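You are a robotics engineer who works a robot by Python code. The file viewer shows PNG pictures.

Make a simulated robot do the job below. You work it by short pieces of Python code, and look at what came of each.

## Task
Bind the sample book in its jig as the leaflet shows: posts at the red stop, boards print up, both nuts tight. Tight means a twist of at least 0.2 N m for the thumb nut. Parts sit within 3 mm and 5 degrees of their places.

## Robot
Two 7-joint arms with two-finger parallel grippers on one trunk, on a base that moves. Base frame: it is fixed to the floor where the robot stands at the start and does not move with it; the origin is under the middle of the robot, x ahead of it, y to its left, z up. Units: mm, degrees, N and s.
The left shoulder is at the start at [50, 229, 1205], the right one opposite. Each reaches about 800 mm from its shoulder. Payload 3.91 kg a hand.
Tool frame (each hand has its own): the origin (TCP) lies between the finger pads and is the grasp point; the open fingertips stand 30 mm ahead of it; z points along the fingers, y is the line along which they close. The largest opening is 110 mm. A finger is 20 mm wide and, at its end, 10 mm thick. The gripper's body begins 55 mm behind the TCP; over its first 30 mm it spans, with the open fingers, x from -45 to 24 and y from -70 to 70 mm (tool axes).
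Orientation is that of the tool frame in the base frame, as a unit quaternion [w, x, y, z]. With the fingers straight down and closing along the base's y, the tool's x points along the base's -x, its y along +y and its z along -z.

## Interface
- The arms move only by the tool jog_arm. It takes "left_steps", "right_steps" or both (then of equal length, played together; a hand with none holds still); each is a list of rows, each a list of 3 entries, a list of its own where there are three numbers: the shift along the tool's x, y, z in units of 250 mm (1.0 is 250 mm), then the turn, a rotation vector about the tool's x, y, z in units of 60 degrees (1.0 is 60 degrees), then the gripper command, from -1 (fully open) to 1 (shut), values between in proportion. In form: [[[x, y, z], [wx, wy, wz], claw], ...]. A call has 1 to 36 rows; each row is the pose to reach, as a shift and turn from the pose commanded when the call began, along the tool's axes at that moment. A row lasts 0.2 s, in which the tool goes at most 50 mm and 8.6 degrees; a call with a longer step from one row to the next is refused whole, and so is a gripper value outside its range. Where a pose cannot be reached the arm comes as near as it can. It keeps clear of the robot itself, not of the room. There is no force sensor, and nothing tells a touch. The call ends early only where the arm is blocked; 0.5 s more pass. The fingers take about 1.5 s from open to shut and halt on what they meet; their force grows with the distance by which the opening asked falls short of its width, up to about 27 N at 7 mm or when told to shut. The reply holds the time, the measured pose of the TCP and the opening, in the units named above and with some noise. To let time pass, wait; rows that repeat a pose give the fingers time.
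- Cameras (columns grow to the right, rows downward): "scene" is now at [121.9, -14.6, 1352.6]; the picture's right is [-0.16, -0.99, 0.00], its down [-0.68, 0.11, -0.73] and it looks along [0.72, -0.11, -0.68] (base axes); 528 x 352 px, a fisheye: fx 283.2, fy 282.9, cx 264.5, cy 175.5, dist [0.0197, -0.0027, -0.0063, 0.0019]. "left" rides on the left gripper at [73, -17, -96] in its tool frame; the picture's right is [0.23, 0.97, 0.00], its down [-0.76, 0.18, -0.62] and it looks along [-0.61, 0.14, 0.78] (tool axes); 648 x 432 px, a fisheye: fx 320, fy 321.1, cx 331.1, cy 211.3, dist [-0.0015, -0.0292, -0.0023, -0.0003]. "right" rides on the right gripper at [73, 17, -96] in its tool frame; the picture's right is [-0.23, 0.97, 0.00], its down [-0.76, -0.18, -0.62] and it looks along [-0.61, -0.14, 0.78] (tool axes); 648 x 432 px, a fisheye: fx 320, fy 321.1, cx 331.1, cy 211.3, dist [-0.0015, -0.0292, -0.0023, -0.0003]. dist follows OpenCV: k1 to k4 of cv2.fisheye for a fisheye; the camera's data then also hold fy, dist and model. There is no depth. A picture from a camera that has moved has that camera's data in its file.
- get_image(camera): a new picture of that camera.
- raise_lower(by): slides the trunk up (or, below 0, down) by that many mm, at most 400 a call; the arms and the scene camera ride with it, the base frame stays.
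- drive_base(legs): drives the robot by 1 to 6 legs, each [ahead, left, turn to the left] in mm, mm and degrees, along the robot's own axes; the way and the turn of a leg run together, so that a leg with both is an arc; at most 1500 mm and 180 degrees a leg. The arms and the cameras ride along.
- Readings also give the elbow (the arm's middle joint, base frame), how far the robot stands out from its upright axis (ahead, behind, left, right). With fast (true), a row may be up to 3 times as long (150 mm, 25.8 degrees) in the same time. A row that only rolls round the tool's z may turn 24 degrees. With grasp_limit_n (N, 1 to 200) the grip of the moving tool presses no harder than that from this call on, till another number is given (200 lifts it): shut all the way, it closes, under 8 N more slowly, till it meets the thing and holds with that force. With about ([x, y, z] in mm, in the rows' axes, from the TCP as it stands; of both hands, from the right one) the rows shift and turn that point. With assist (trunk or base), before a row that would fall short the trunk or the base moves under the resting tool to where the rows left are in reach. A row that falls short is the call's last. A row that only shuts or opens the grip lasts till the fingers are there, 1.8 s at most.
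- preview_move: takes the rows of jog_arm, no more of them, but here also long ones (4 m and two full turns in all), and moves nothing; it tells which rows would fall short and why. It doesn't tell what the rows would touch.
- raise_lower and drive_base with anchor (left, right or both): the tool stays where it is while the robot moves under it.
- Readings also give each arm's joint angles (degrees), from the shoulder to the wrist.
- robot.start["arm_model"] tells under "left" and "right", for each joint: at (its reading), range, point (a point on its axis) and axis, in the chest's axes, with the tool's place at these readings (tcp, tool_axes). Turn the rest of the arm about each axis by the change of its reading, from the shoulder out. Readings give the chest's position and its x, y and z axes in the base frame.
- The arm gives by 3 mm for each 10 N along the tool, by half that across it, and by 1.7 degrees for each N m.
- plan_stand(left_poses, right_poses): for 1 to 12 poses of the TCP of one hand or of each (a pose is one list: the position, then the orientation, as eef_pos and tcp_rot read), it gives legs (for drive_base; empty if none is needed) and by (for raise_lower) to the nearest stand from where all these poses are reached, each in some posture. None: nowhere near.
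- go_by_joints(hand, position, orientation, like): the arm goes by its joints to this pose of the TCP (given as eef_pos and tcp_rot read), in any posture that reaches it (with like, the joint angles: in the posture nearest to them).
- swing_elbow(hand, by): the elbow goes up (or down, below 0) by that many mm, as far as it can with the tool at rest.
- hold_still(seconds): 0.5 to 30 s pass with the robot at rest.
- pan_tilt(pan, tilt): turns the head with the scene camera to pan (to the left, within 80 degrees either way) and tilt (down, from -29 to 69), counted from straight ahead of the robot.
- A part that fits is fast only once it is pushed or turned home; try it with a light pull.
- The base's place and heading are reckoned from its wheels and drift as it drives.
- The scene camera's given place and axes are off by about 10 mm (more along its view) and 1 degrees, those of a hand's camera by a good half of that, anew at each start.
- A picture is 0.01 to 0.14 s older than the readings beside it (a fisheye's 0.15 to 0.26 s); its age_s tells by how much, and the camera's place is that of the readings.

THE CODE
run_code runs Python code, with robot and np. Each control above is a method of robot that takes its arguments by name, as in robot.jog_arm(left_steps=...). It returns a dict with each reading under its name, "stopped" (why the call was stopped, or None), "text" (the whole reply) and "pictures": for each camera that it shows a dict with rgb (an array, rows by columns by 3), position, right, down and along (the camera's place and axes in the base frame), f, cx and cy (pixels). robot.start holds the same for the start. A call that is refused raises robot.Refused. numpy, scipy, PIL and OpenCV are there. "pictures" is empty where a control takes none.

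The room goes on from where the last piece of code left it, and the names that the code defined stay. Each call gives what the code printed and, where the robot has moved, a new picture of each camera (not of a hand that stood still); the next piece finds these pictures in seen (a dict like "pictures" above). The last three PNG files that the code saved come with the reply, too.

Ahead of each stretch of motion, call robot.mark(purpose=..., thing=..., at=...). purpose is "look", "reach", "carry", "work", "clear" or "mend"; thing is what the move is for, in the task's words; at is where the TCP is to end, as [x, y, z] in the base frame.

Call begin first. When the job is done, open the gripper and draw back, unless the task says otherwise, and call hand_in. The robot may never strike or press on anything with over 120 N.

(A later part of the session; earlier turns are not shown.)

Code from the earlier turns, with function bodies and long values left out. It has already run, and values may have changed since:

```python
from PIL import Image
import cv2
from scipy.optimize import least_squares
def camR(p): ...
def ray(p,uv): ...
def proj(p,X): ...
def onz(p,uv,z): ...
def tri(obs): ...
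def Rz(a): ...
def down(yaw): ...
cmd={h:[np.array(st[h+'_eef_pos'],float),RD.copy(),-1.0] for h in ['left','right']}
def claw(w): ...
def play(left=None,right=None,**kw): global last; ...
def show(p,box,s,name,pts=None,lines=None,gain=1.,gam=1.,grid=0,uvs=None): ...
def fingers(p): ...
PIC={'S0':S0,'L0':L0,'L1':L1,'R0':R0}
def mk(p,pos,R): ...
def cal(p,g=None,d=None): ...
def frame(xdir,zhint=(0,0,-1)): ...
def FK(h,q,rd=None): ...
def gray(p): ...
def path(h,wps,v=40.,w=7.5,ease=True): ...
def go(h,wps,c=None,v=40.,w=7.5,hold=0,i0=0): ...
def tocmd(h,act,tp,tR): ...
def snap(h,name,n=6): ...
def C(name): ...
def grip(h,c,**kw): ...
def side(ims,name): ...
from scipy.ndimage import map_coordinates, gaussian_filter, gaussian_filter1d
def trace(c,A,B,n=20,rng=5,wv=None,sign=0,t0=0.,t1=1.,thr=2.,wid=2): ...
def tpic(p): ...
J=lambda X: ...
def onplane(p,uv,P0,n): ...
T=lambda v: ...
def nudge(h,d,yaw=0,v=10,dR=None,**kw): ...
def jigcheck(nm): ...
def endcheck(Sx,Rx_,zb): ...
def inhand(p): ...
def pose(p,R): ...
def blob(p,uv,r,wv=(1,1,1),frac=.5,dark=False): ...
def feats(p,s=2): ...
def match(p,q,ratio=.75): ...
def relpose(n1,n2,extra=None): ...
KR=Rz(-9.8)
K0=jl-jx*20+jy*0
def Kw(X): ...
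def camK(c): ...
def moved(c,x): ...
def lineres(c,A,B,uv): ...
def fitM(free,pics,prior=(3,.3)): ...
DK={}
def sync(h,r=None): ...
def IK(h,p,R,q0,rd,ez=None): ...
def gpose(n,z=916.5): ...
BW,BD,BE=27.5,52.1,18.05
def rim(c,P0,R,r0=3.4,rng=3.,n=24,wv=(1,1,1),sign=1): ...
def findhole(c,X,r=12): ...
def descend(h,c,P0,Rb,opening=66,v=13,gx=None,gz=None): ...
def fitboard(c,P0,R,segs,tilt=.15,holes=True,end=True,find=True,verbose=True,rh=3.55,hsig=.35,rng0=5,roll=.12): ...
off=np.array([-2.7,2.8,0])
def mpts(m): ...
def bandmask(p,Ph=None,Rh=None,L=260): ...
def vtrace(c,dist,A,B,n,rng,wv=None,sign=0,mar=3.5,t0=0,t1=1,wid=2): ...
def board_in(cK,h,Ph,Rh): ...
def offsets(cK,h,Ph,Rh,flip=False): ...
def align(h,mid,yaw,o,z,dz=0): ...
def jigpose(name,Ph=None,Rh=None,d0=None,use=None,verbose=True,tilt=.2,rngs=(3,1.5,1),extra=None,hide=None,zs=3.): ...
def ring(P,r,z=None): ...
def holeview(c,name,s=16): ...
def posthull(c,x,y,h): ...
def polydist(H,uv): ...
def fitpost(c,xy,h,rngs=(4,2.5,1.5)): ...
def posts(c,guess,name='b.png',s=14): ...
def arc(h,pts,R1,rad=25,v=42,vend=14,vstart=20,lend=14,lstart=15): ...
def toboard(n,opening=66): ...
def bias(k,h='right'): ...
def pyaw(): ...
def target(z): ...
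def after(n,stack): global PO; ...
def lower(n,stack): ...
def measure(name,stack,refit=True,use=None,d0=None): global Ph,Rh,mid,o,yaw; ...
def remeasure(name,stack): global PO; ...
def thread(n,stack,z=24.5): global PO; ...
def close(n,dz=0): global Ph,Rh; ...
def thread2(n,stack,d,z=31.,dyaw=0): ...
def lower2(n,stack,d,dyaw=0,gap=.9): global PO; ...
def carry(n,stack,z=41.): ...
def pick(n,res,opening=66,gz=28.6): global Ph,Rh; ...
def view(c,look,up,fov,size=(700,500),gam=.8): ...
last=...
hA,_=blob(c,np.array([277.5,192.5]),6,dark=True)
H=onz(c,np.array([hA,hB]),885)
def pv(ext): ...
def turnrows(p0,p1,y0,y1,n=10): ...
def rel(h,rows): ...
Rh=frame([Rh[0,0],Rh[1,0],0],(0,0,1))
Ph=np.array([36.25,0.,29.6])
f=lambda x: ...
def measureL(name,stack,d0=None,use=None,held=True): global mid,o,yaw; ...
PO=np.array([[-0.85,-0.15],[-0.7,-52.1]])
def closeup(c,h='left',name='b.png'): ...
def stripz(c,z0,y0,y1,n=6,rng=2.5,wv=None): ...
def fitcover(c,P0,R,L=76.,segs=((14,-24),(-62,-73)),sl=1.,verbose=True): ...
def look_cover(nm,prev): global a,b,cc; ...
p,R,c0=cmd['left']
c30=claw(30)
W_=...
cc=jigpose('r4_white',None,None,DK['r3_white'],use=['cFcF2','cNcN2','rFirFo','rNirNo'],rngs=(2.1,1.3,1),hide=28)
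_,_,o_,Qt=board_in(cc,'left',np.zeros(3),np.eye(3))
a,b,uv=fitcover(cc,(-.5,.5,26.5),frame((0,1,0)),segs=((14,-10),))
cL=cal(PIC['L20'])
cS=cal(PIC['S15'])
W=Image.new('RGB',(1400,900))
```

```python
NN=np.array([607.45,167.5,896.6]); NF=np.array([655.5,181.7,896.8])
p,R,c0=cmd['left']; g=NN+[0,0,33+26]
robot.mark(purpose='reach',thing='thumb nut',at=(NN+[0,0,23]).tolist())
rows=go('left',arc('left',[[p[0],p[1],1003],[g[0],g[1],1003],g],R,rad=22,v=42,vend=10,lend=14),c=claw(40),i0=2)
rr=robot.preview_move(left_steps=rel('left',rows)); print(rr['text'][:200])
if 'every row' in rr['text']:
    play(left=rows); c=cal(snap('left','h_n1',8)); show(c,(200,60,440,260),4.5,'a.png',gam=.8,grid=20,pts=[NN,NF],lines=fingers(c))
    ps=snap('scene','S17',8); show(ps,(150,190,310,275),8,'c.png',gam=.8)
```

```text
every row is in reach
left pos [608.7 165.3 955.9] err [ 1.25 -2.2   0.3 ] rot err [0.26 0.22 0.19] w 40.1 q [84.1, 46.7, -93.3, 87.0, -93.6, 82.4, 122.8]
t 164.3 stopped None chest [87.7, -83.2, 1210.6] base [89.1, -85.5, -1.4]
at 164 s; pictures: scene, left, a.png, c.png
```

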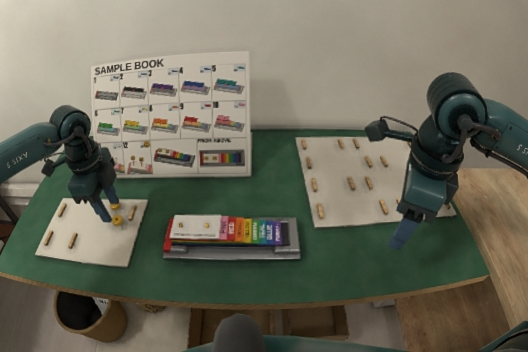

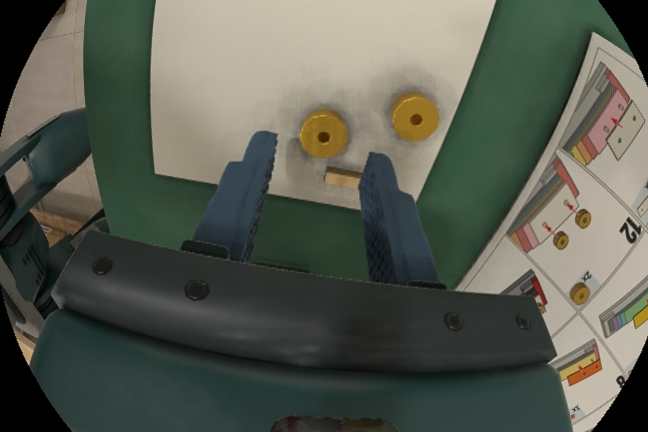

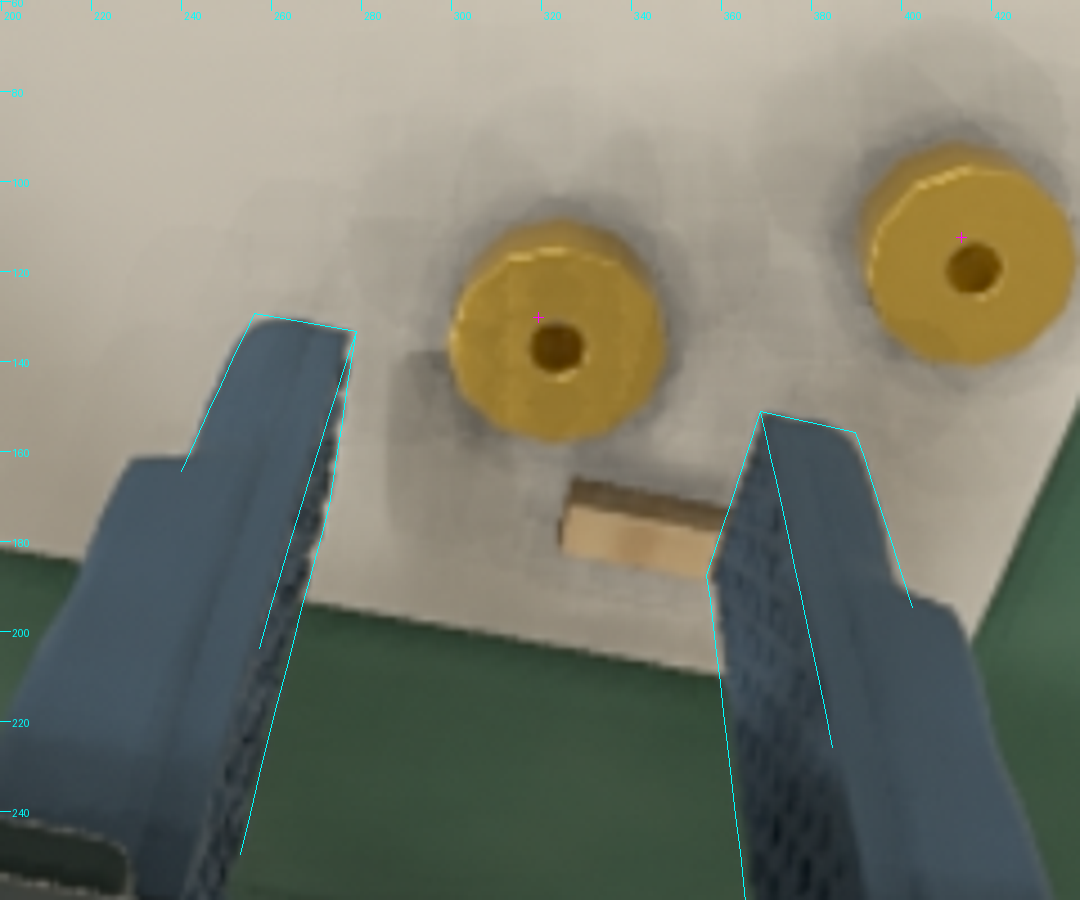

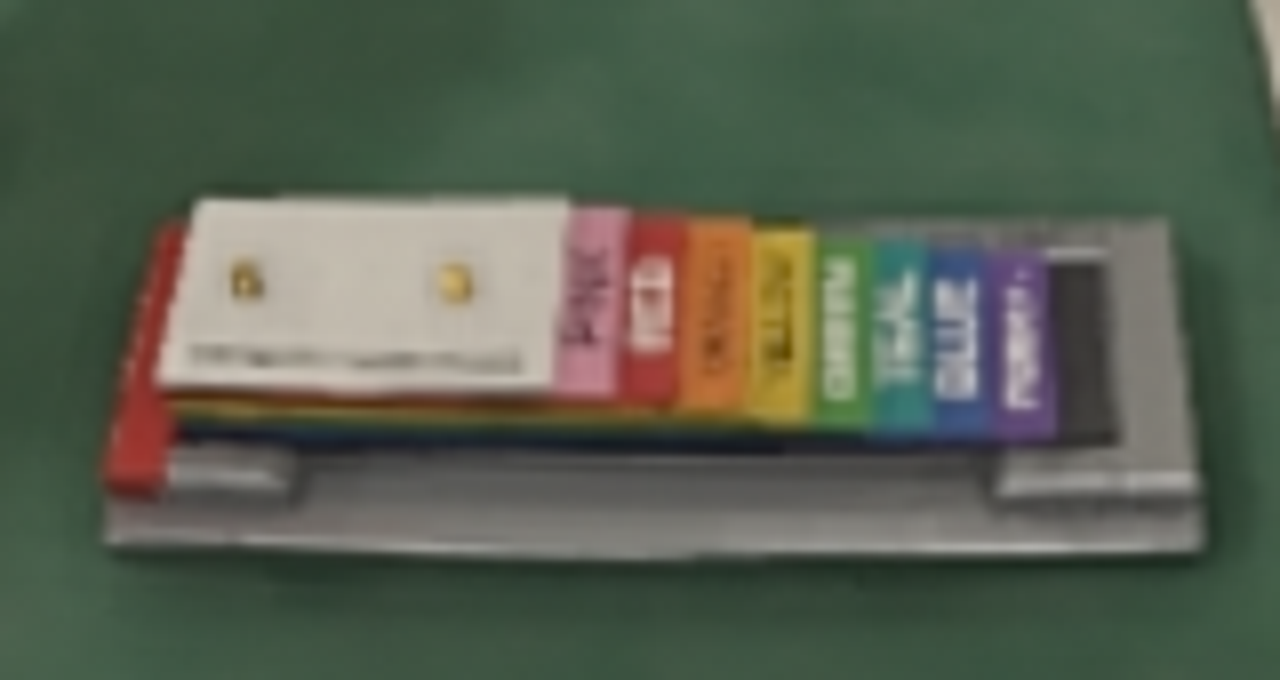

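```python
NUT={'r':13.3,'h':14.,'rh':3.3}
def nutverts(P,ph,r,h,dn):
    """P top centre; dn=+1 if the nut extends along +z (tool frame), -1 in base frame"""
    a=np.radians(ph+np.arange(12)*30.); T=np.stack([P[0]+r*np.cos(a),P[1]+r*np.sin(a),np.full(12,P[2])],1)
    return np.vstack([T,T+[0,0,dn*h]])
def nuthull(c,P,ph,r,h,dn): return cv2.convexHull((proj(c,nutverts(P,ph,r,h,dn))*64).astype(np.float32))[:,0,:].astype(float)/64
def siledges(c,H,rng,keep=None,n=70):
    im=c['rgbf']; Hc=np.vstack([H,H[:1]]); s=np.concatenate([[0],np.cumsum(np.linalg.norm(np.diff(Hc,axis=0),axis=1))]); ss=np.linspace(0,s[-1],n,endpoint=False)
    Q=np.stack([np.interp(ss,s,Hc[:,k]) for k in (0,1)],1); N=Q-H.mean(0); N/=np.linalg.norm(N,axis=1)[:,None]; E=[]
    ch=im[...,0]-im[...,2]
    for q,n_ in zip(Q,N):
        if keep is not None and not keep(q): continue
        t_=np.arange(-rng-2,rng+2.01,.25); g=q+t_[:,None]*n_
        pr=map_coordinates(ch,[g[:,1],g[:,0]],order=1); m=-gaussian_filter1d(pr,2.5,order=1)*4
        m2=m.copy(); m2[:8]=-1e9; m2[-8:]=-1e9; i=int(np.argmax(m2))
        if m[i]<6 or m[i]<m[i-1] or m[i]<m[i+1]: continue
        E.append(q+(t_[i]+.125*(m[i-1]-m[i+1])/(m[i-1]-2*m[i]+m[i+1]))*n_)
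    return np.array(E)
def numjac(f,x,d=.03): return np.stack([(f(x+e)-f(x-e))/(2*d) for e in np.eye(len(x))*d],1)
def fitnut(c,P,dn,zs=.01,rs=3.,hs=3.,keep=None,ph=None,find=True,verbose=True):
    P=np.array(P,float); z0=P[2]; r,h,rh=NUT['r'],NUT['h'],NUT['rh']
    if find: P=onz(c,findhole(c,P)[None],z0)[0]
    ph0=ph
    for it,rng in enumerate((4,2.5,2)):
        E=siledges(c,nuthull(c,P,ph or 0,r,h,dn),rng,keep); Hr=rim(c,P,np.eye(3),rh,2.5,wv=(1,1,0))
        def f(x):
            k=c['f']/np.linalg.norm(x[:3]-c['position'])
            return np.concatenate([polydist(nuthull(c,x[:3],x[3]*5,x[4],x[5],dn),E)/.3,(np.linalg.norm(onz(c,Hr,x[2])[:,:2]-x[:2],axis=1)-x[6])*k/.3,[(x[2]-z0)/zs,(x[4]-NUT['r'])/rs,(x[5]-NUT['h'])/hs]])
        best=None
        for p0 in ([0,7.5,15,22.5] if it==0 or it==2 else [ph]):
            s=least_squares(f,np.r_[P,p0/5,r,h,rh],jac=lambda x:numjac(f,x),loss='cauchy',f_scale=1.5,max_nfev=25)
            if best is None or s.cost<best.cost: best=s
        x=best.x; P,ph,r,h,rh=x[:3],(x[3]*5)%30,x[4],x[5],x[6]
    if verbose: print('nut',P,'vertex at %.1f r %.2f h %.2f rh %.2f'%(ph,r,h,rh),'res %.2f n %d'%(np.median(np.abs(best.fun))*.3,len(E)))
    return P,ph,np.vstack([E,Hr]),(r,h)
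t=tpic(PIC['h_n1']); zt=c['tR'].T@(NN-c['tp']); print(zt)
A,phA,uvA,_=fitnut(t,onz(t,np.array([[323.,136.5]]),59.)[0],1); B,phB,uvB,_=fitnut(t,onz(t,np.array([[416.,119.]]),59.)[0],1)
print('spacing',np.linalg.norm(A-B))
A2,p2,_,_=fitnut(cL,NN,-1); B2,p3,_,_=fitnut(cL,NF,-1); print('spacing L20',np.linalg.norm((A2-B2)[:2]))
def nutlines(P,ph,dn,r=None,h=None):
    V=nutverts(P,ph,r or NUT['r'],h or NUT['h'],dn); return [list(V[:12])+[V[0]]]
show(t,(290,80,450,170),7.5,'a.png',gam=.8,uvs=np.vstack([uvA,uvB]),lines=nutlines(A,phA,1)+nutlines(B,phB,1))
```

```text
[ 1.92 -1.33 59.31]
nut [-1.29  1.52 59.  ] vertex at 20.5 r 12.83 h 9.55 rh 3.19 res 0.12 n 66
nut [20.46 46.52 59.  ] vertex at 9.4 r 12.82 h 9.62 rh 3.24 res 0.11 n 66
spacing 49.983288880285436
nut [607.35 167.45 896.6 ] vertex at 2.6 r 13.35 h 2.33 rh 3.22 res 0.08 n 69
nut [655.59 181.74 896.8 ] vertex at 10.3 r 12.71 h 9.90 rh 3.19 res 0.12 n 60
spacing L20 50.306590060711734
at 164 s; pictures: a.png
```

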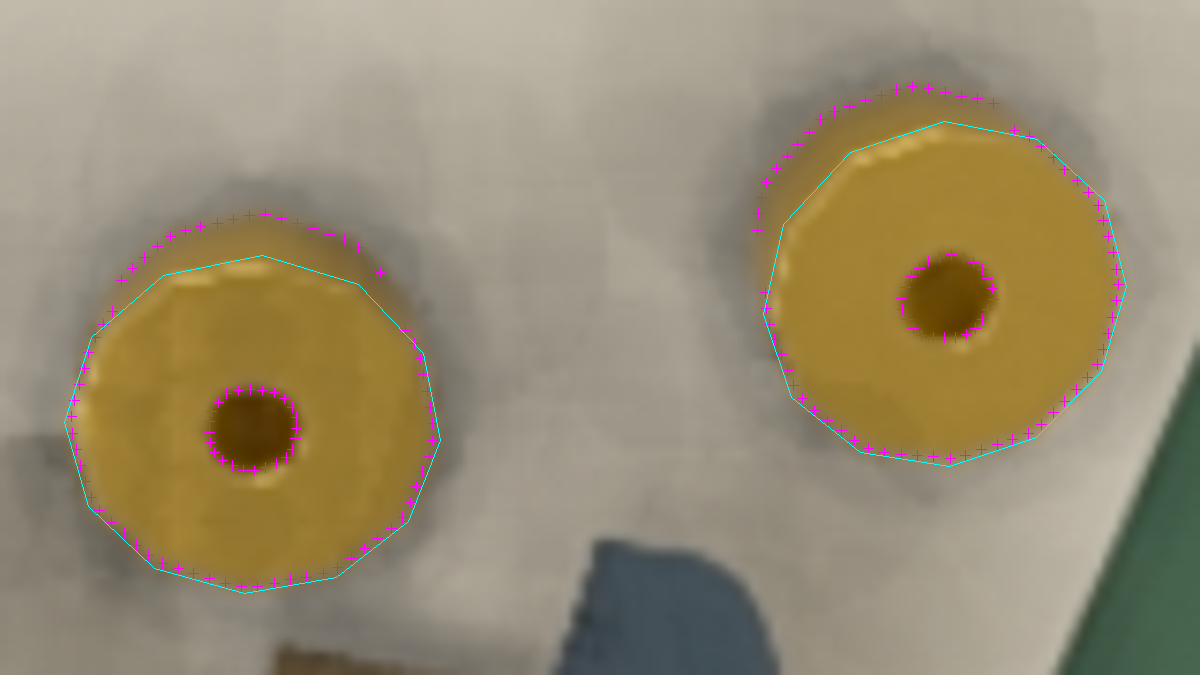

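```python
NUT.update(r=13.0,h=9.8,rh=3.25)
A,phA,uvA,_=fitnut(t,A,1,zs=5,rs=.01,hs=.3,find=False)
p,R,c0=cmd['left']; dy=-(((phA-15)+15)%30-15); print('dyaw',dy)
q=p+R@np.array([A[0],A[1],0]); R2=Rz(dy)@R; dz=A[2]-24.4-.5
play(left=go('left',[(q+[0,0,-18],R2,13),(q+[0,0,-dz],R2,9)],c=claw(38)))
t=tpic(snap('left','g_n1',8))
def nutinhand(t,P,nm='a.png',keepy=None,zs=3):
    keep=None if keepy is None else (lambda q:abs(onz(t,q[None],P[2])[0][1]-P[1])<keepy)
    A,ph,uv,_=fitnut(t,P,1,zs=zs,rs=.01,hs=.3,keep=keep); u=proj(t,A)
    show(t,(u[0]-70,u[1]-55,u[0]+70,u[1]+50),7,nm,gam=.8,uvs=uv,lines=nutlines(A,ph,1)); return A,ph
A,phA=nutinhand(t,(0,0,24.5))
```

```text
nut [-2.27  1.7  61.09] vertex at 20.5 r 13.00 h 9.72 rh 3.24 res 0.12 n 66
dyaw -5.5154968164811855
left pos [609.6 164.  920.8] err [ 0.85 -0.98  1.39] rot err [0.04 0.32 0.  ] w 37.8 q [80.6, 45.3, -94.4, 84.6, -95.5, 78.6, 116.6]
t 166.0 stopped None chest [87.6, -83.2, 1210.6] base [89.1, -85.5, -1.4]
nut [-0.82 -0.31 22.8 ] vertex at 15.2 r 13.00 h 9.63 rh 3.28 res 0.10 n 70
at 166 s; pictures: scene, left, a.png
```

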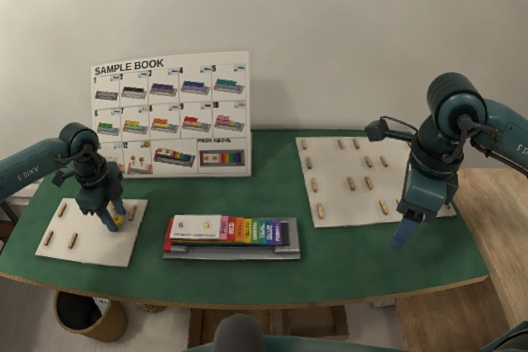

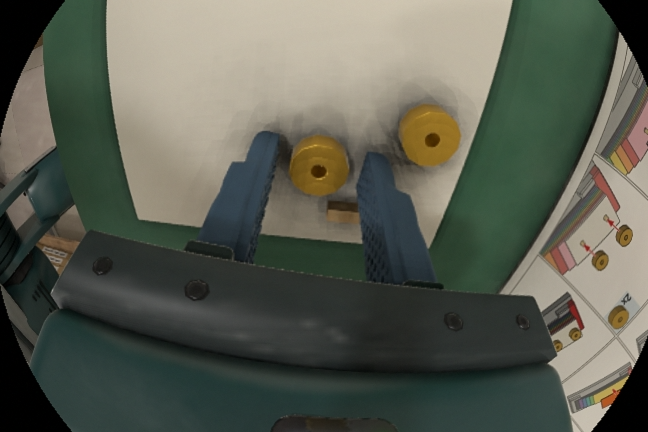

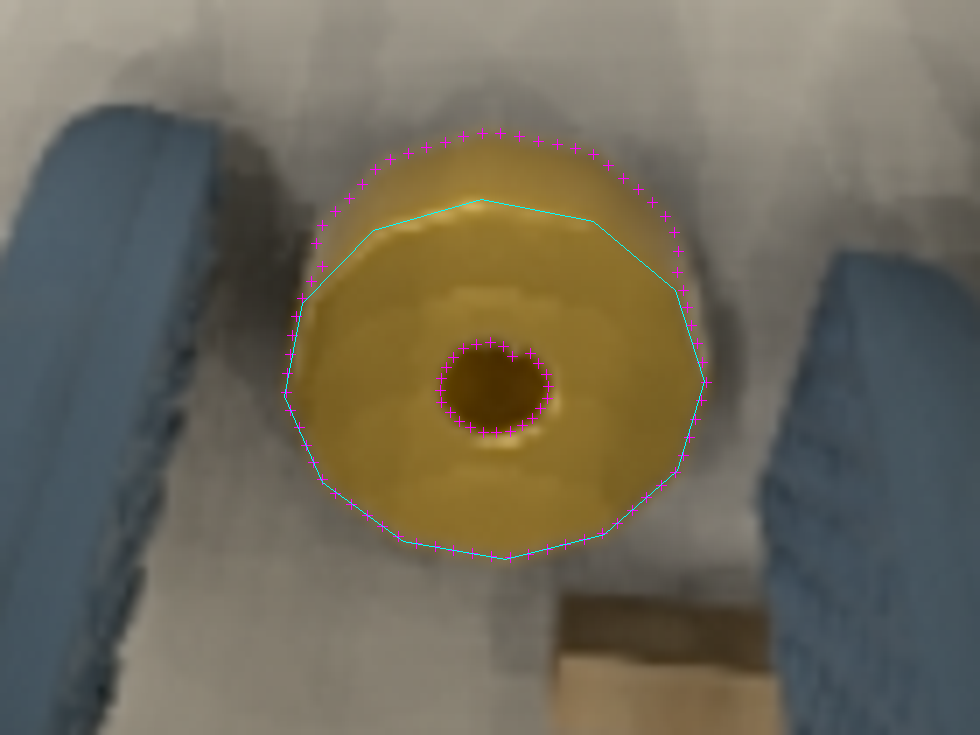

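```python
B,phB,uvB,_=fitnut(t,(22,46,23),1,zs=3,rs=.01,hs=.3)
for z in (21,23,25):
    a_=t['position']+(A-t['position'])*(z-t['position'][2])/(A[2]-t['position'][2]); b_=t['position']+(B-t['position'])*(z-t['position'][2])/(B[2]-t['position'][2]); print(z,a_,np.linalg.norm(a_-b_))
grip('left',1.)
t=tpic(snap('left','c_n1',8)); A,phA=nutinhand(t,(-.8,0,23),keepy=11)
B,phB,uvB,_=fitnut(t,(22,46,23),1,zs=3,rs=.01,hs=.3)
```

```text
nut [25.43 42.78 22.61] vertex at 2.9 r 13.00 h 9.66 rh 3.32 res 0.12 n 69
21 [ 0.27 -0.48 21.  ] 49.71635238503087
23 [-0.94 -0.29 23.  ] 50.571073464000776
25 [-2.15 -0.1  25.  ] 51.42579454297066
left pos [609.5 164.1 920.7] err [ 0.75 -0.88  1.29] rot err [0.04 0.32 0.  ] w 24.5 q [80.6, 45.3, -94.4, 84.7, -95.6, 78.6, 116.6]
t 166.8 stopped None chest [87.6, -83.2, 1210.6] base [89.1, -85.5, -1.4]
nut [-0.98 -0.01 22.97] vertex at 15.3 r 13.00 h 9.81 rh 3.25 res 0.07 n 46
nut [25.41 42.81 22.66] vertex at 2.9 r 13.00 h 9.69 rh 3.32 res 0.11 n 69
at 167 s; pictures: scene, left, a.png
```

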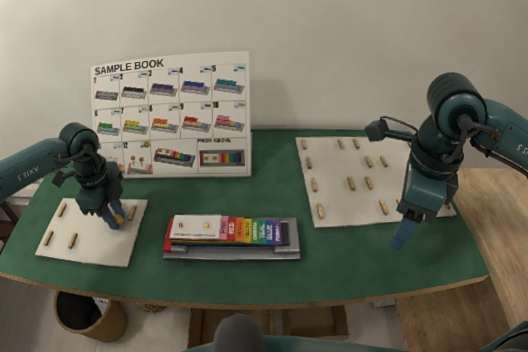

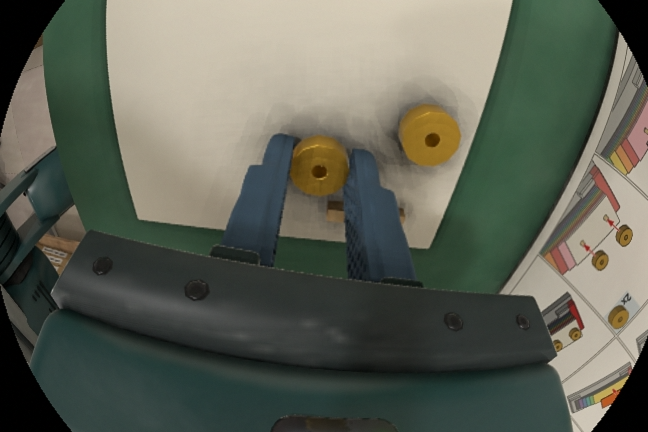

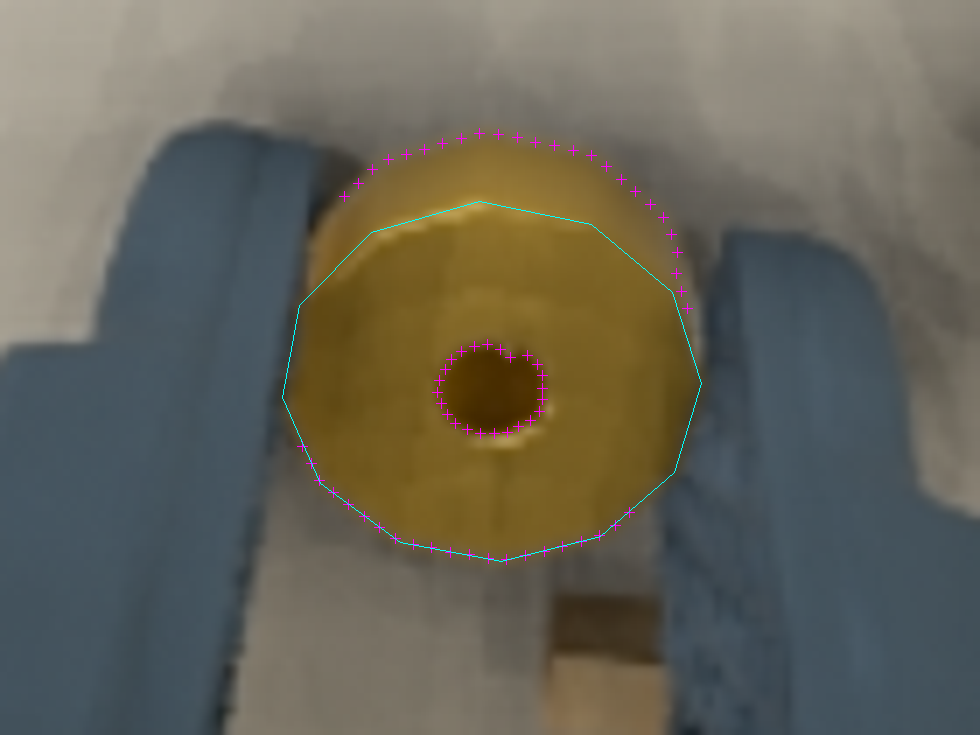

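```python
names=['L20','h_white','g2_white','h_n1','c_n1']; CC={k:cal(PIC[k]) for k in names}
T0=onz(cL,np.array([(455,98.5),(251,52.5)]),883); print(T0)
ex=(T0[1]-T0[0]); Wt=np.linalg.norm(ex); ex/=Wt; ey=np.cross([0,0,1],ex); TR=np.array([ex,ey,[0,0,1]]).T
CT={k:mk(c_,TR.T@(c_['position']-T0[0]),TR.T@camR(c_)) for k,c_ in CC.items()}
OBS={}; W=Image.new('RGB',(3*486,2*324))
for i,k in enumerate(names):
    c_=CT[k]; m=bandmask(PIC[k]); dist=cv2.distanceTransform(1-m,cv2.DIST_L2,5); o_={}
    for lab,A_,B_ in (('near',(0,6,0),(0,220,0)),('far',(Wt,6,0),(Wt,220,0)),('right',(6,0,0),(Wt-6,0,0))):
        e=vtrace(c_,dist,np.array(A_,float),np.array(B_,float),40,9,(1,0,.5),mar=3)
        e=np.array([u for u in e if np.hypot(u[0]-331,u[1]-211)<300]).reshape(-1,2)
        if len(e)>3: o_[lab]=e
    OBS[k]=o_
    W.paste(show(c_,None,.75,None,uvs=np.vstack(list(o_.values()))),((i%3)*486,(i//3)*324))
W.save('a.png')
```

```text
[[492.02 131.42 883.  ]
 [668.75 103.47 883.  ]]
at 167 s; pictures: a.png
```

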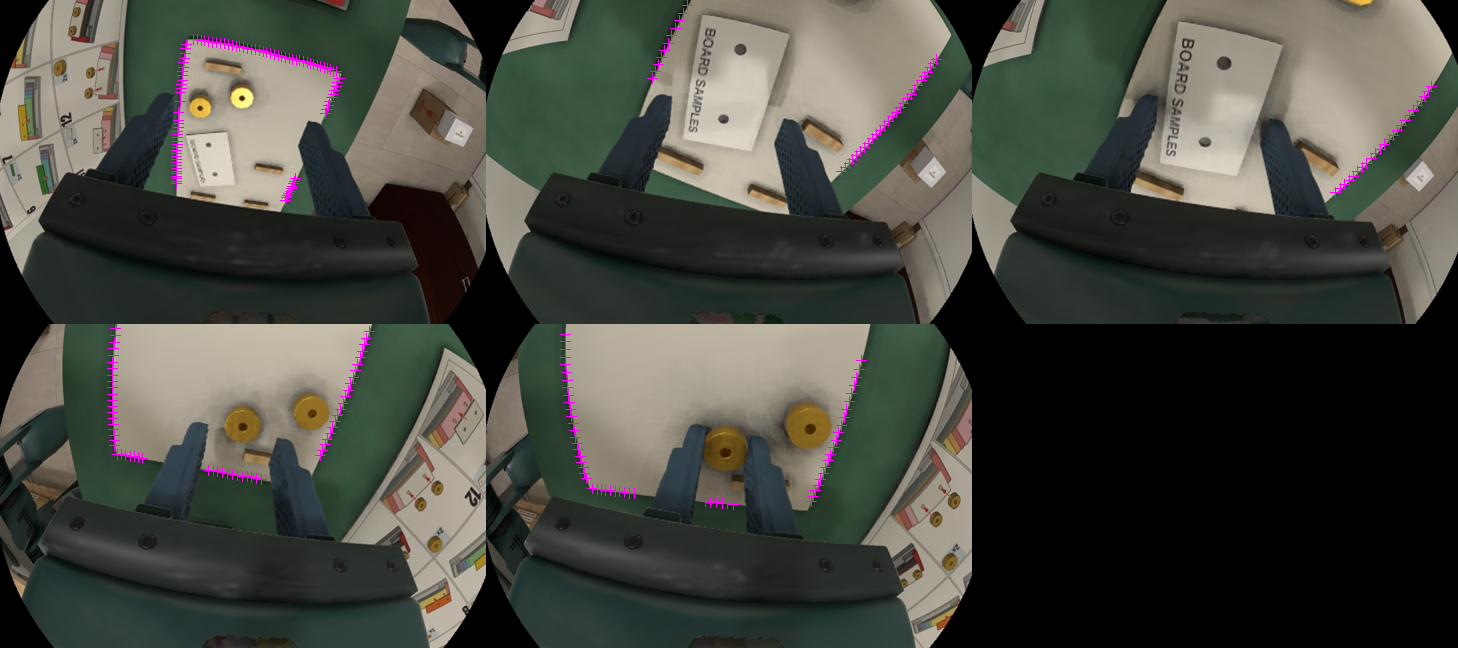

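```python
CT['g_n1']=mk(cal(PIC['g_n1']),CT['c_n1']['position'],camR(CT['c_n1']))
# cover edges and nut holes
Hc=[TR.T@(h_-T0[0]) for h_ in H]; cov={}
for k in ('L20','h_white','g2_white'):
    P0,Rb,uv=fitboard(CT[k],Hc[0],frame(Hc[0]-Hc[1]),[(14,-25),(-55,-70)] if k!='g2_white' else [(14,-22)],tilt=.3,rh=3.7,verbose=False)
    Bp=lambda v:P0+Rb@np.array(v,float)
    cov[k]={'s':[trace(CT[k],Bp((14,s*BW,0)),Bp((-22 if k=='g2_white' else -70,s*BW,0)),16,2) for s in (-1,1)],'h':[proj(CT[k],Bp((x,0,0))) for x in (0,-BD)]}
nh={}
for k in ('L20','h_n1','g_n1'):
    o_=[]
    for N_,u0 in zip((NN,NF),{'L20':((322,130.5),(266.3,144)),'h_n1':((323,136.5),(416,119)),'g_n1':((319,171.5),(432,140))}[k]):
        Pn,_,_,_=fitnut(CT[k],onz(CT[k],np.array([u0],float),12.)[0],-1,verbose=False,find=False); o_.append(proj(CT[k],Pn))
    nh[k]=o_
nh['c_n1']=nh.pop('g_n1')
def fb(x,det=False):
    Wt_,hn=x[0],x[1]; N1=np.r_[x[2:4],hn]; N2=np.r_[x[4:6],hn]; Pc=np.r_[x[6:8],3.]; Rc=Rz(x[8]); o=[]; D={}
    for i,k in enumerate(names):
        d=x[9+6*i:15+6*i]; c_=moved(CT[k],d); o.append(d[3:5]/.3); o.append(d[:3]/10)
        for lab,e in OBS[k].items():
            A_,B_={'near':((0,0,0),(0,200,0)),'far':((Wt_,0,0),(Wt_,200,0)),'right':((0,0,0),(Wt_,0,0))}[lab]
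            r_=lineres(c_,np.array(A_,float),np.array(B_,float),e); D[k,lab]=(r_.mean().round(2),r_.std().round(2)); o.append(r_/.3/max(1,len(e)/6)**.5)
        if k in cov:
            for s,e in zip((-1,1),cov[k]['s']):
                r_=lineres(c_,Pc+Rc@[14,-s*BW,0],Pc+Rc@[-70,-s*BW,0],e); D[k,s]=(r_.mean().round(2),r_.std().round(2)); o.append(r_/.3/max(1,len(e)/6)**.5)
            for x_,u in zip((0,-BD),cov[k]['h']): r_=proj(c_,Pc+Rc@[x_,0,0])-u; D[k,x_]=r_.round(2); o.append(r_/.15)
        if k in nh:
            for j,(N_,u) in enumerate(zip((N1,N2),nh[k])): r_=proj(c_,N_)-u; D[k,'n',j]=r_.round(2); o.append(r_/.15)
    return D if det else np.concatenate(o)
dd=Hc[0]-Hc[1]; x0=np.r_[Wt,12,(TR.T@(NN-T0[0]))[:2],(TR.T@(NF-T0[0]))[:2],Hc[0][:2],np.degrees(np.arctan2(dd[1],dd[0])),np.zeros(30)]
s=least_squares(fb,x0,loss='cauchy',f_scale=2); x=s.x; sd=np.sqrt(np.diag(np.linalg.inv(s.jac.T@s.jac)))
print(x[:9],sd[:9]); print(x[9:].reshape(-1,6)); print(fb(x,True))
cg=moved(CT['c_n1'],x[-6:]); _,_,o_,Qt=board_in(cg,'left',np.zeros(3),np.eye(3)); print('nut in tool',Qt.T@(np.r_[x[2:4],x[1]]-o_),'tray z in tool',o_[2],'spacing',np.linalg.norm(x[2:4]-x[4:6]))
```

```text
[180.72  14.89 108.45  54.03 153.68  75.94 137.9  134.43 -72.91] [0.35 0.24 0.27 0.15 0.36 0.2  0.33 0.35 0.12]
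[[ 0.49  0.11  1.28  0.08 -0.04  0.3 ]
 [ 0.01  3.43  1.12  0.07  0.22  0.47]
 [-1.42  2.7  -0.4  -0.07  0.15  0.57]
 [-3.83  4.12  1.79 -0.09 -0.14  0.53]
 [-2.94  4.08 -0.72 -0.13 -0.16  0.58]]
{('L20', 'near'): (np.float64(-0.01), np.float64(0.09)), ('L20', 'far'): (np.float64(-0.01), np.float64(0.15)), ('L20', 'right'): (np.float64(0.01), np.float64(0.17)), ('L20', -1): (np.float64(-0.05), np.float64(0.04)), ('L20', 1): (np.float64(0.1), np.float64(0.15)), ('L20', 0): array([-0.  ,  0.03]), ('L20', -52.1): array([ 0.02, -0.01]), ('L20', 'n', 0): array([-0.06, -0.02]), ('L20', 'n', 1): array([0.03, 0.  ]), ('h_white', 'near'): (np.float64(0.02), np.float64(0.07)), ('h_white', 'far'): (np.float64(0.01), np.float64(0.07)), ('h_white', -1): (np.float64(-0.07), np.float64(0.15)), ('h_white', 1): (np.float64(0.02), np.float64(0.1)), ('h_white', 0): array([-0.01,  0.07]), ('h_white', -52.1): array([ 0.06, -0.09]), ('g2_white', 'near'): (np.float64(0.02), np.float64(0.09)), ('g2_white', -1): (np.float64(-0.04), np.float64(0.16)), ('g2_white', 1): (np.float64(0.03), np.float64(0.09)), ('g2_white', 0): array([0.01, 0.08]), ('g2_white', -52.1): array([ 0.01, -0.12]), ('h_n1', 'near'): (np.float64(0.0), np.float64(0.06)), ('h_n1', 'far'): (np.float64(-0.01), np.float64(0.09)), ('h_n1', 'right'): (np.float64(-0.0), np.float64(0.09)), ('h_n1', 'n', 0): array([-0.01, -0.05]), ('h_n1', 'n', 1): array([-0.01,  0.05]), ('c_n1', 'near'): (np.float64(-0.01), np.float64(0.06)), ('c_n1', 'far'): (np.float64(0.0), np.float64(0.06)), ('c_n1', 'right'): (np.float64(-0.0), np.float64(0.18)), ('c_n1', 'n', 0): array([-0.02,  0.04]), ('c_n1', 'n', 1): array([ 0.02, -0.03])}
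nut in tool [-0.52 -0.39 22.26] tray z in tool 37.14699740167232 spacing 50.25099070833671
at 167 s; pictures: none, as the robot has not moved
```

```python
NUT.update(r=12.92,h=9.7)
Pn_=np.array([-.57,-.07,22.3]); NH=14.8
p,R,c0=cmd['left']; BL=np.array([2.5,0.,-2.3])
Rt=down(270.); g=K0+KR@(np.array([-.3,-52.,108.])-BL)
robot.mark(purpose='carry',thing='thumb nut',at=(g+[0,0,-38]).tolist())
rows=go('left',arc('left',[[p[0],p[1],1016],[g[0],g[1],g[2]+10],g],Rt,rad=40,v=42,vend=9,lend=10,vstart=12,lstart=18))
rr=robot.preview_move(left_steps=rel('left',rows)); print(rr['text'][:200],len(rows))
if 'every row' in rr['text']:
    play(left=rows); pic=snap('left','a_n1',8); print(last['text'][:520])
    t=tpic(pic); A,phA=nutinhand(t,Pn_,nm='b.png',keepy=11)
    show(cal(pic),(170,0,500,280),3.4,'a.png',gam=.8)
    ps=snap('scene','S18',8); show(ps,(25,185,165,275),7,'c.png',gam=1.)
```

```text
every row is in reach 15
left pos [ 539.   -44.4 1008. ] err [ 1.74 -0.94 -0.8 ] rot err [0.   0.16 0.16] w 24.4 q [90.7, 22.9, -92.5, 95.6, -89.4, 87.8, 164.5]
t 169.9 stopped None chest [88.3, -83.6, 1208.0] base [89.1, -85.5, -1.4]
time: 169.9
left_eef_pos: [539.0, -44.4, 1008.0]
left_tcp_rot: [-0.001, 0.706, 0.708, -0.001]
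left_width: 24.4
left_joint angles: [90.7, 22.9, -92.5, 95.6, -89.4, 87.8, 164.5]
left_elbow: [441.9, 239.0, 1210.2]
right_eef_pos: [408.1, -344.4, 1045.5]
right_tcp_rot: [-0.001, 0.9, 0.437, 0.0]
right_width: 65.6
right_joint angles: [76.5, 68.4, -68.8, 133.0, -87.6, 99.6, 10.6]
right_elbow: [252.6, -601.2, 1184.6]
left joints allow a turn about the tool's z of: [330.0, 0.0]
trunk travel left (down, up): [-430.0, 73.0]
ro
nut [-0.87 -0.03 22.59] vertex at 15.1 r 12.92 h 9.94 rh 3.25 res 0.12 n 24
at 170 s; pictures: scene, left, b.png, a.png, c.png
```

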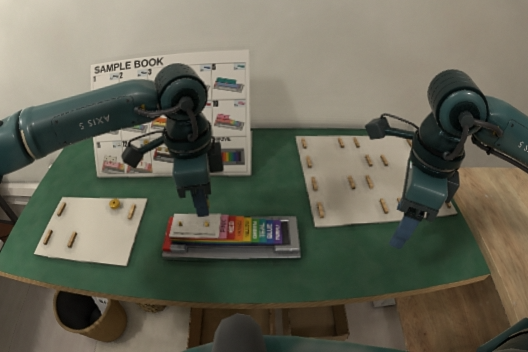

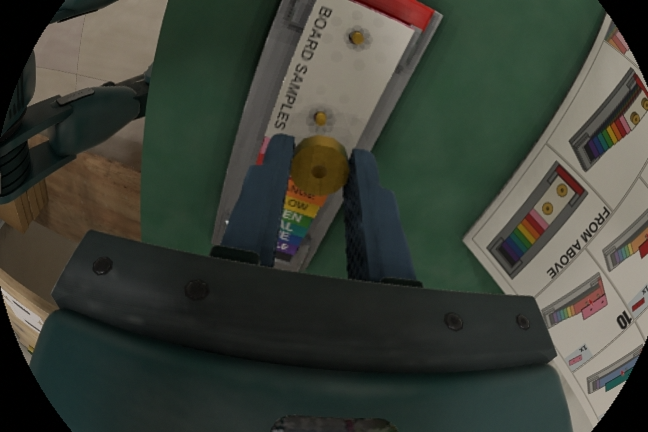

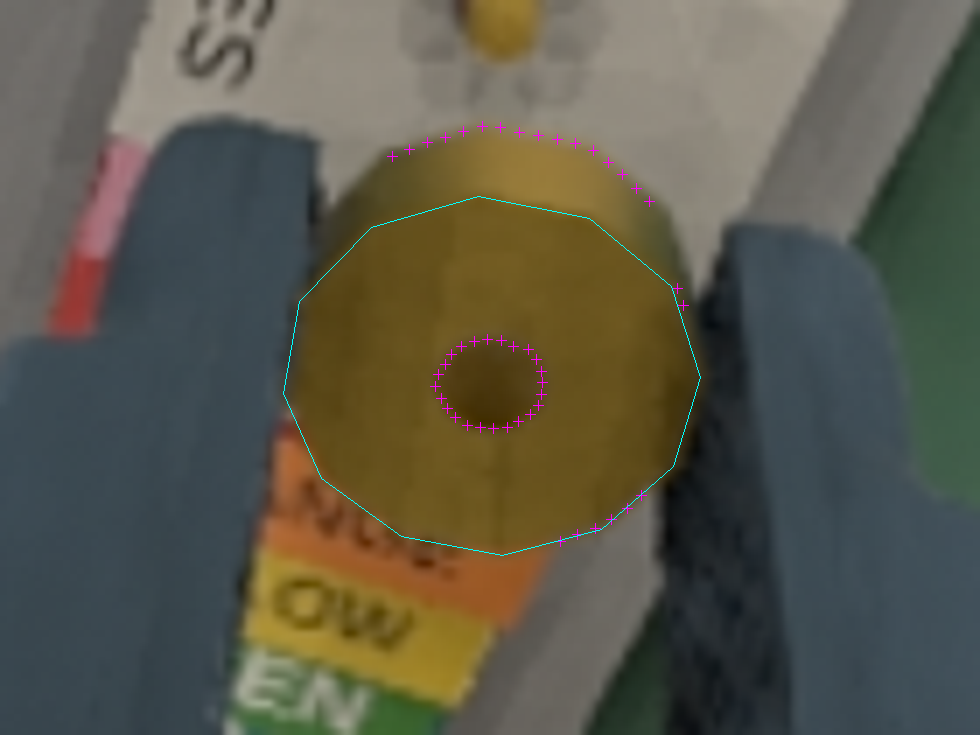

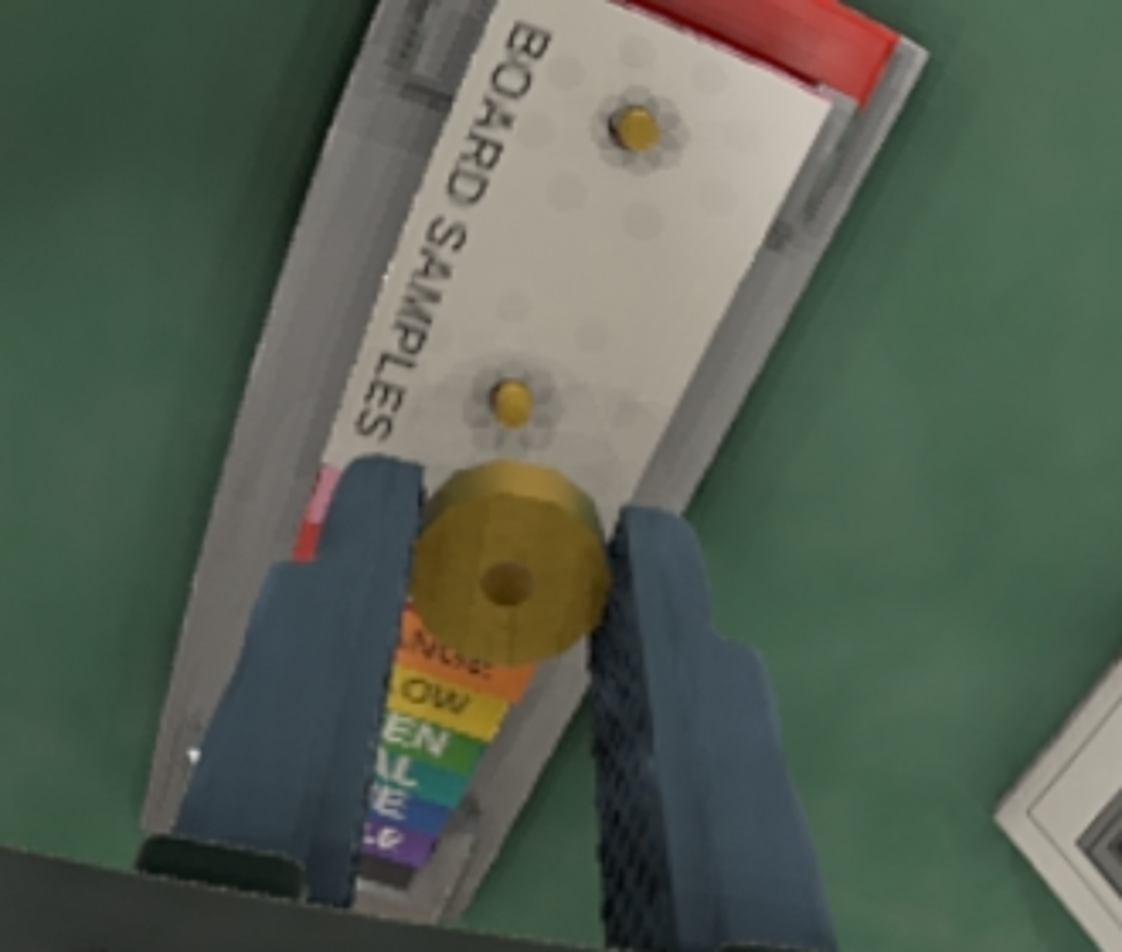

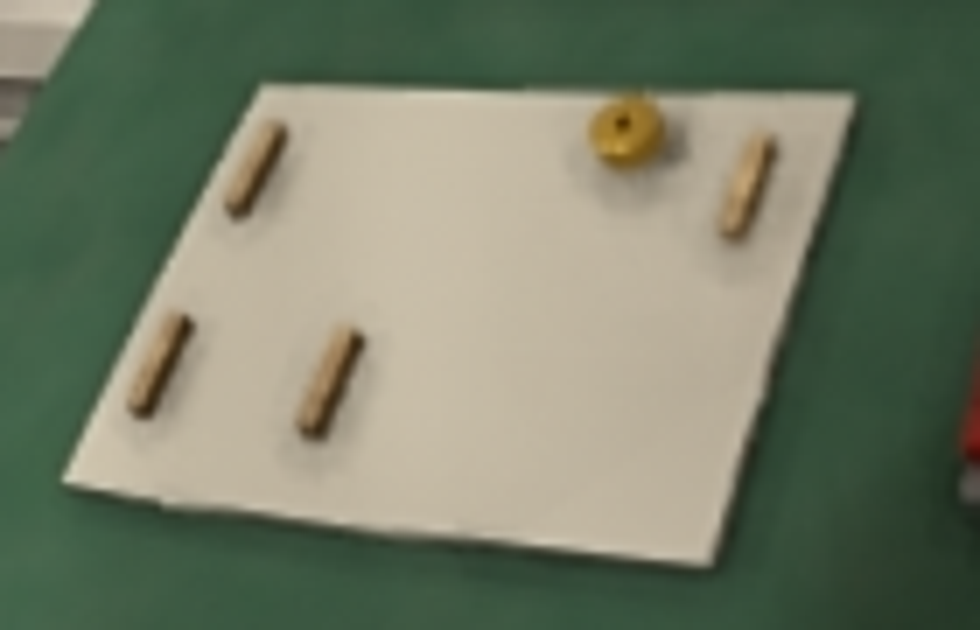

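```python
def fitpost2(c,xy,h=35.1,z0=26.3):
    xy=np.array(xy,float); a_=np.linspace(0,2*np.pi,48,endpoint=False)
    def hull(x,y):
        circ=lambda r,z:np.stack([x+r*np.cos(a_),y+r*np.sin(a_),np.full_like(a_,z)],1)
        return cv2.convexHull((proj(c,np.vstack([circ(2.05,h),circ(2.95,h-1),circ(2.95,z0)]))*64).astype(np.float32))[:,0,:].astype(float)/64
    for rng in (4,2.5,1.5):
        top=proj(c,np.array([*xy,h])); ax=proj(c,np.array([*xy,z0]))-top; La=np.linalg.norm(ax); ax/=La
        E=siledges(c,hull(*xy),rng,keep=lambda q:(q-top)@ax<La+1.5,n=48)
        f=lambda v:np.append((polydist(hull(v[0],v[1]),E)-v[2])/.3,v[2]/.3)
        s=least_squares(f,[*xy,0],jac=lambda v:numjac(f,v),loss='cauchy'); xy=s.x[:2]
    return xy,s.x[2],E
def bookpose(name,d0,p1=None,post2=False,nutbot=None):
    """camera in K from jig edges (+ post 1 at p1)"""
    use=['cFcF2','cNcN2','rFirFo']
    c=jigpose(name,None,None,d0,use=use,rngs=(2.1,1.3,1),hide=27,verbose=False); print('jig',DK[name],c['det'])
    return c
c=bookpose('a_n1',[1.5,.3,-2.3,.02,.23,-.2]); ims=[]; PP=[]
for g_ in ((-.4,0),(-.3,-52)):
    xy,gr,E=fitpost2(c,g_); PP.append(xy); u=proj(c,np.array([*xy,32])); print(xy,gr,len(E))
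    ims.append(show(c,(u[0]-16,u[1]-16,u[0]+16,u[1]+16),16,None,gam=.7,uvs=E,lines=[ring(np.array([*xy,35.1]),2.05)]))
side(ims,'b.png'); print('spacing',np.linalg.norm(PP[0]-PP[1]))
Pk,Rk,uv=fitboard(c,(-1,-.4,26.3),frame((0,1,0)),[(10,-62)],holes=False,find=False,tilt=.3,rng0=3,end=False)
Pn_=np.array([-.7,-.05,22.5])
_,_,o_,Qt=board_in(c,'left',np.zeros(3),np.eye(3)); nb=o_+Qt@(Pn_+[0,0,NH]); print('nut bottom',nb,'axis tilt',np.degrees(Qt[:2,2]),'off',nb[:2]-PP[1],'bias',*bias('a_n1','left'))
show(c,(170,0,500,280),3.4,'a.png',gam=.8,uvs=np.vstack([c['uvs'],uv]))
```

```text
jig [ 2.59  0.3  -0.27  0.05  0.23 -0.23] {'cFcF2': (0.0, 0.09, 45), 'cNcN2': (-0.03, 0.12, 51)}
[-0.66 -0.09] -0.09728269783437479 31
[ -0.58 -51.64] -0.2352800366801328 34
spacing 51.54563014668641
board [-1.2  -3.33 25.96] yaw 90.15 z [0.   0.06] rh 3.55 [(-0.0, 0.09, 24), (-0.01, 0.14, 24)]
nut bottom [  0.82 -53.04  71.78] axis tilt [-0.39 -0.01] off [ 1.4  -1.41] bias [ 3.8  -0.34 -1.22] [-0.01  0.39  0.03]
at 170 s; pictures: b.png, a.png
```

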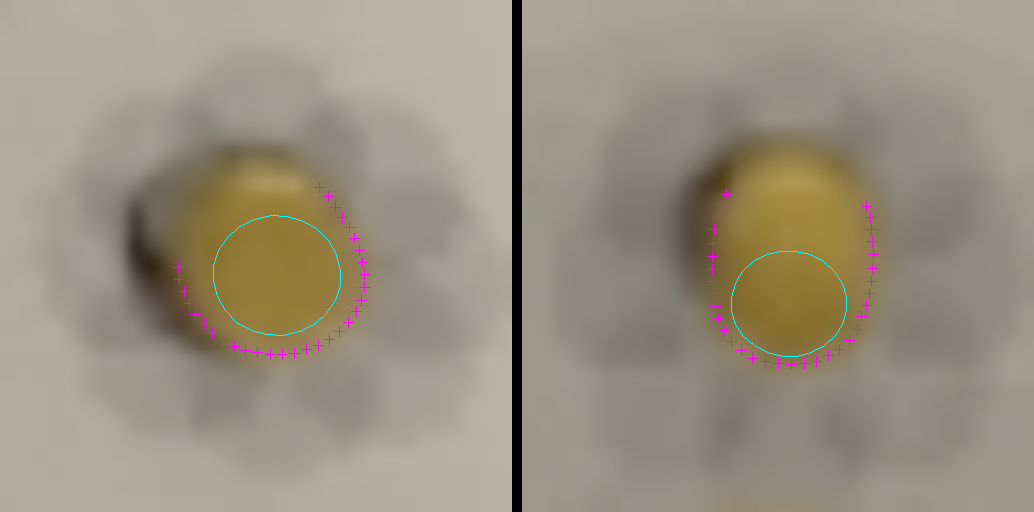

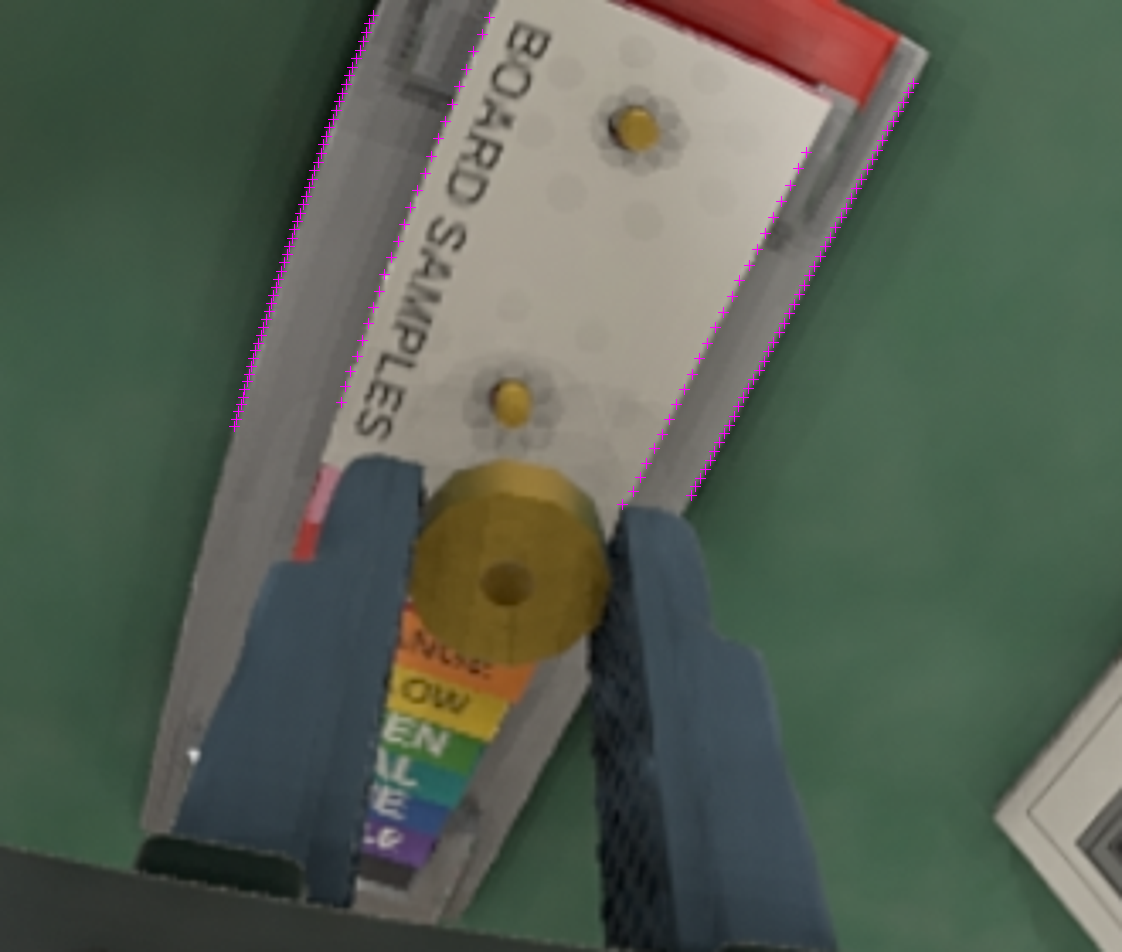

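```python
def nutpose(name,d0,which=2,refit=False,p1ref=(-.66,-.09)):
    global Pn_,nb,off
    pic=snap('left',name,8)
    if refit:
        A,ph=nutinhand(tpic(pic),Pn_,nm='b.png',keepy=11,zs=.7); Pn_=A
    c=jigpose(name,None,None,d0,use=['cFcF2','cNcN2'],rngs=(2.1,1.3,1),hide=27,verbose=False); print('jig',DK[name],c['det'])
    xy,gr,E=fitpost2(c,p1ref); print('post1',xy,'%.2f'%gr,len(E))
    Pk,Rk,uv=fitboard(c,(-1.2,-.4,26.3),frame((0,1,0)),[(2,-30)],holes=False,find=False,tilt=.3,rng0=3,end=False)
    _,_,o_,Qt=board_in(c,'left',np.zeros(3),np.eye(3)); nb=o_+Qt@(Pn_+[0,0,NH]); off=nb[:2]-(xy+[.08,-52.05])
    print('nut bottom',nb,'axis tilt',np.degrees(Qt[:2,2]),'OFF',off,'tcp off',o_[:2]+Qt[:2,2]*30-(xy+[.08,-52.05]),'bias',*bias(name,'left'))
    show(c,(170,0,500,280),3.4,'a.png',gam=.8,uvs=np.vstack([c['uvs'],uv,E])); return c
p,R,c0=cmd['left']; q=p+KR@[-.8,.9,0]
play(left=go('left',[(q+[0,0,-20],R,13),(q+[0,0,-32],R,7)]))
c=nutpose('b_n1',DK['a_n1']+[0,0,-1.5,0,0,0])
```

```text
left pos [536.8 -42.9 975.1] err [ 0.17 -0.47 -1.7 ] rot err [0.   0.16 0.16] w 24.4 q [87.6, 22.7, -94.5, 95.7, -92.6, 84.9, 164.9]
t 171.2 stopped None chest [88.3, -83.6, 1208.0] base [89.1, -85.5, -1.4]
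jig [ 2.34  0.3  -0.32  0.02  0.24 -0.23] {'cFcF2': (0.02, 0.11, 43), 'cNcN2': (-0.02, 0.13, 52)}
post1 [-0.71  1.79] -0.00 31
board [-1.2  -1.65 26.06] yaw 90.18 z [-0.    0.02] rh 3.55 [(0.0, 0.07, 10), (0.0, 0.05, 10)]
nut bottom [ -1.94 -52.04  38.87] axis tilt [-0.52 -0.09] OFF [-1.32 -1.78] tcp off [-1.32 -1.08] bias [ 1.93 -0.19 -2.13] [-0.09  0.52  0.03]
at 171 s; pictures: scene, left, a.png
```

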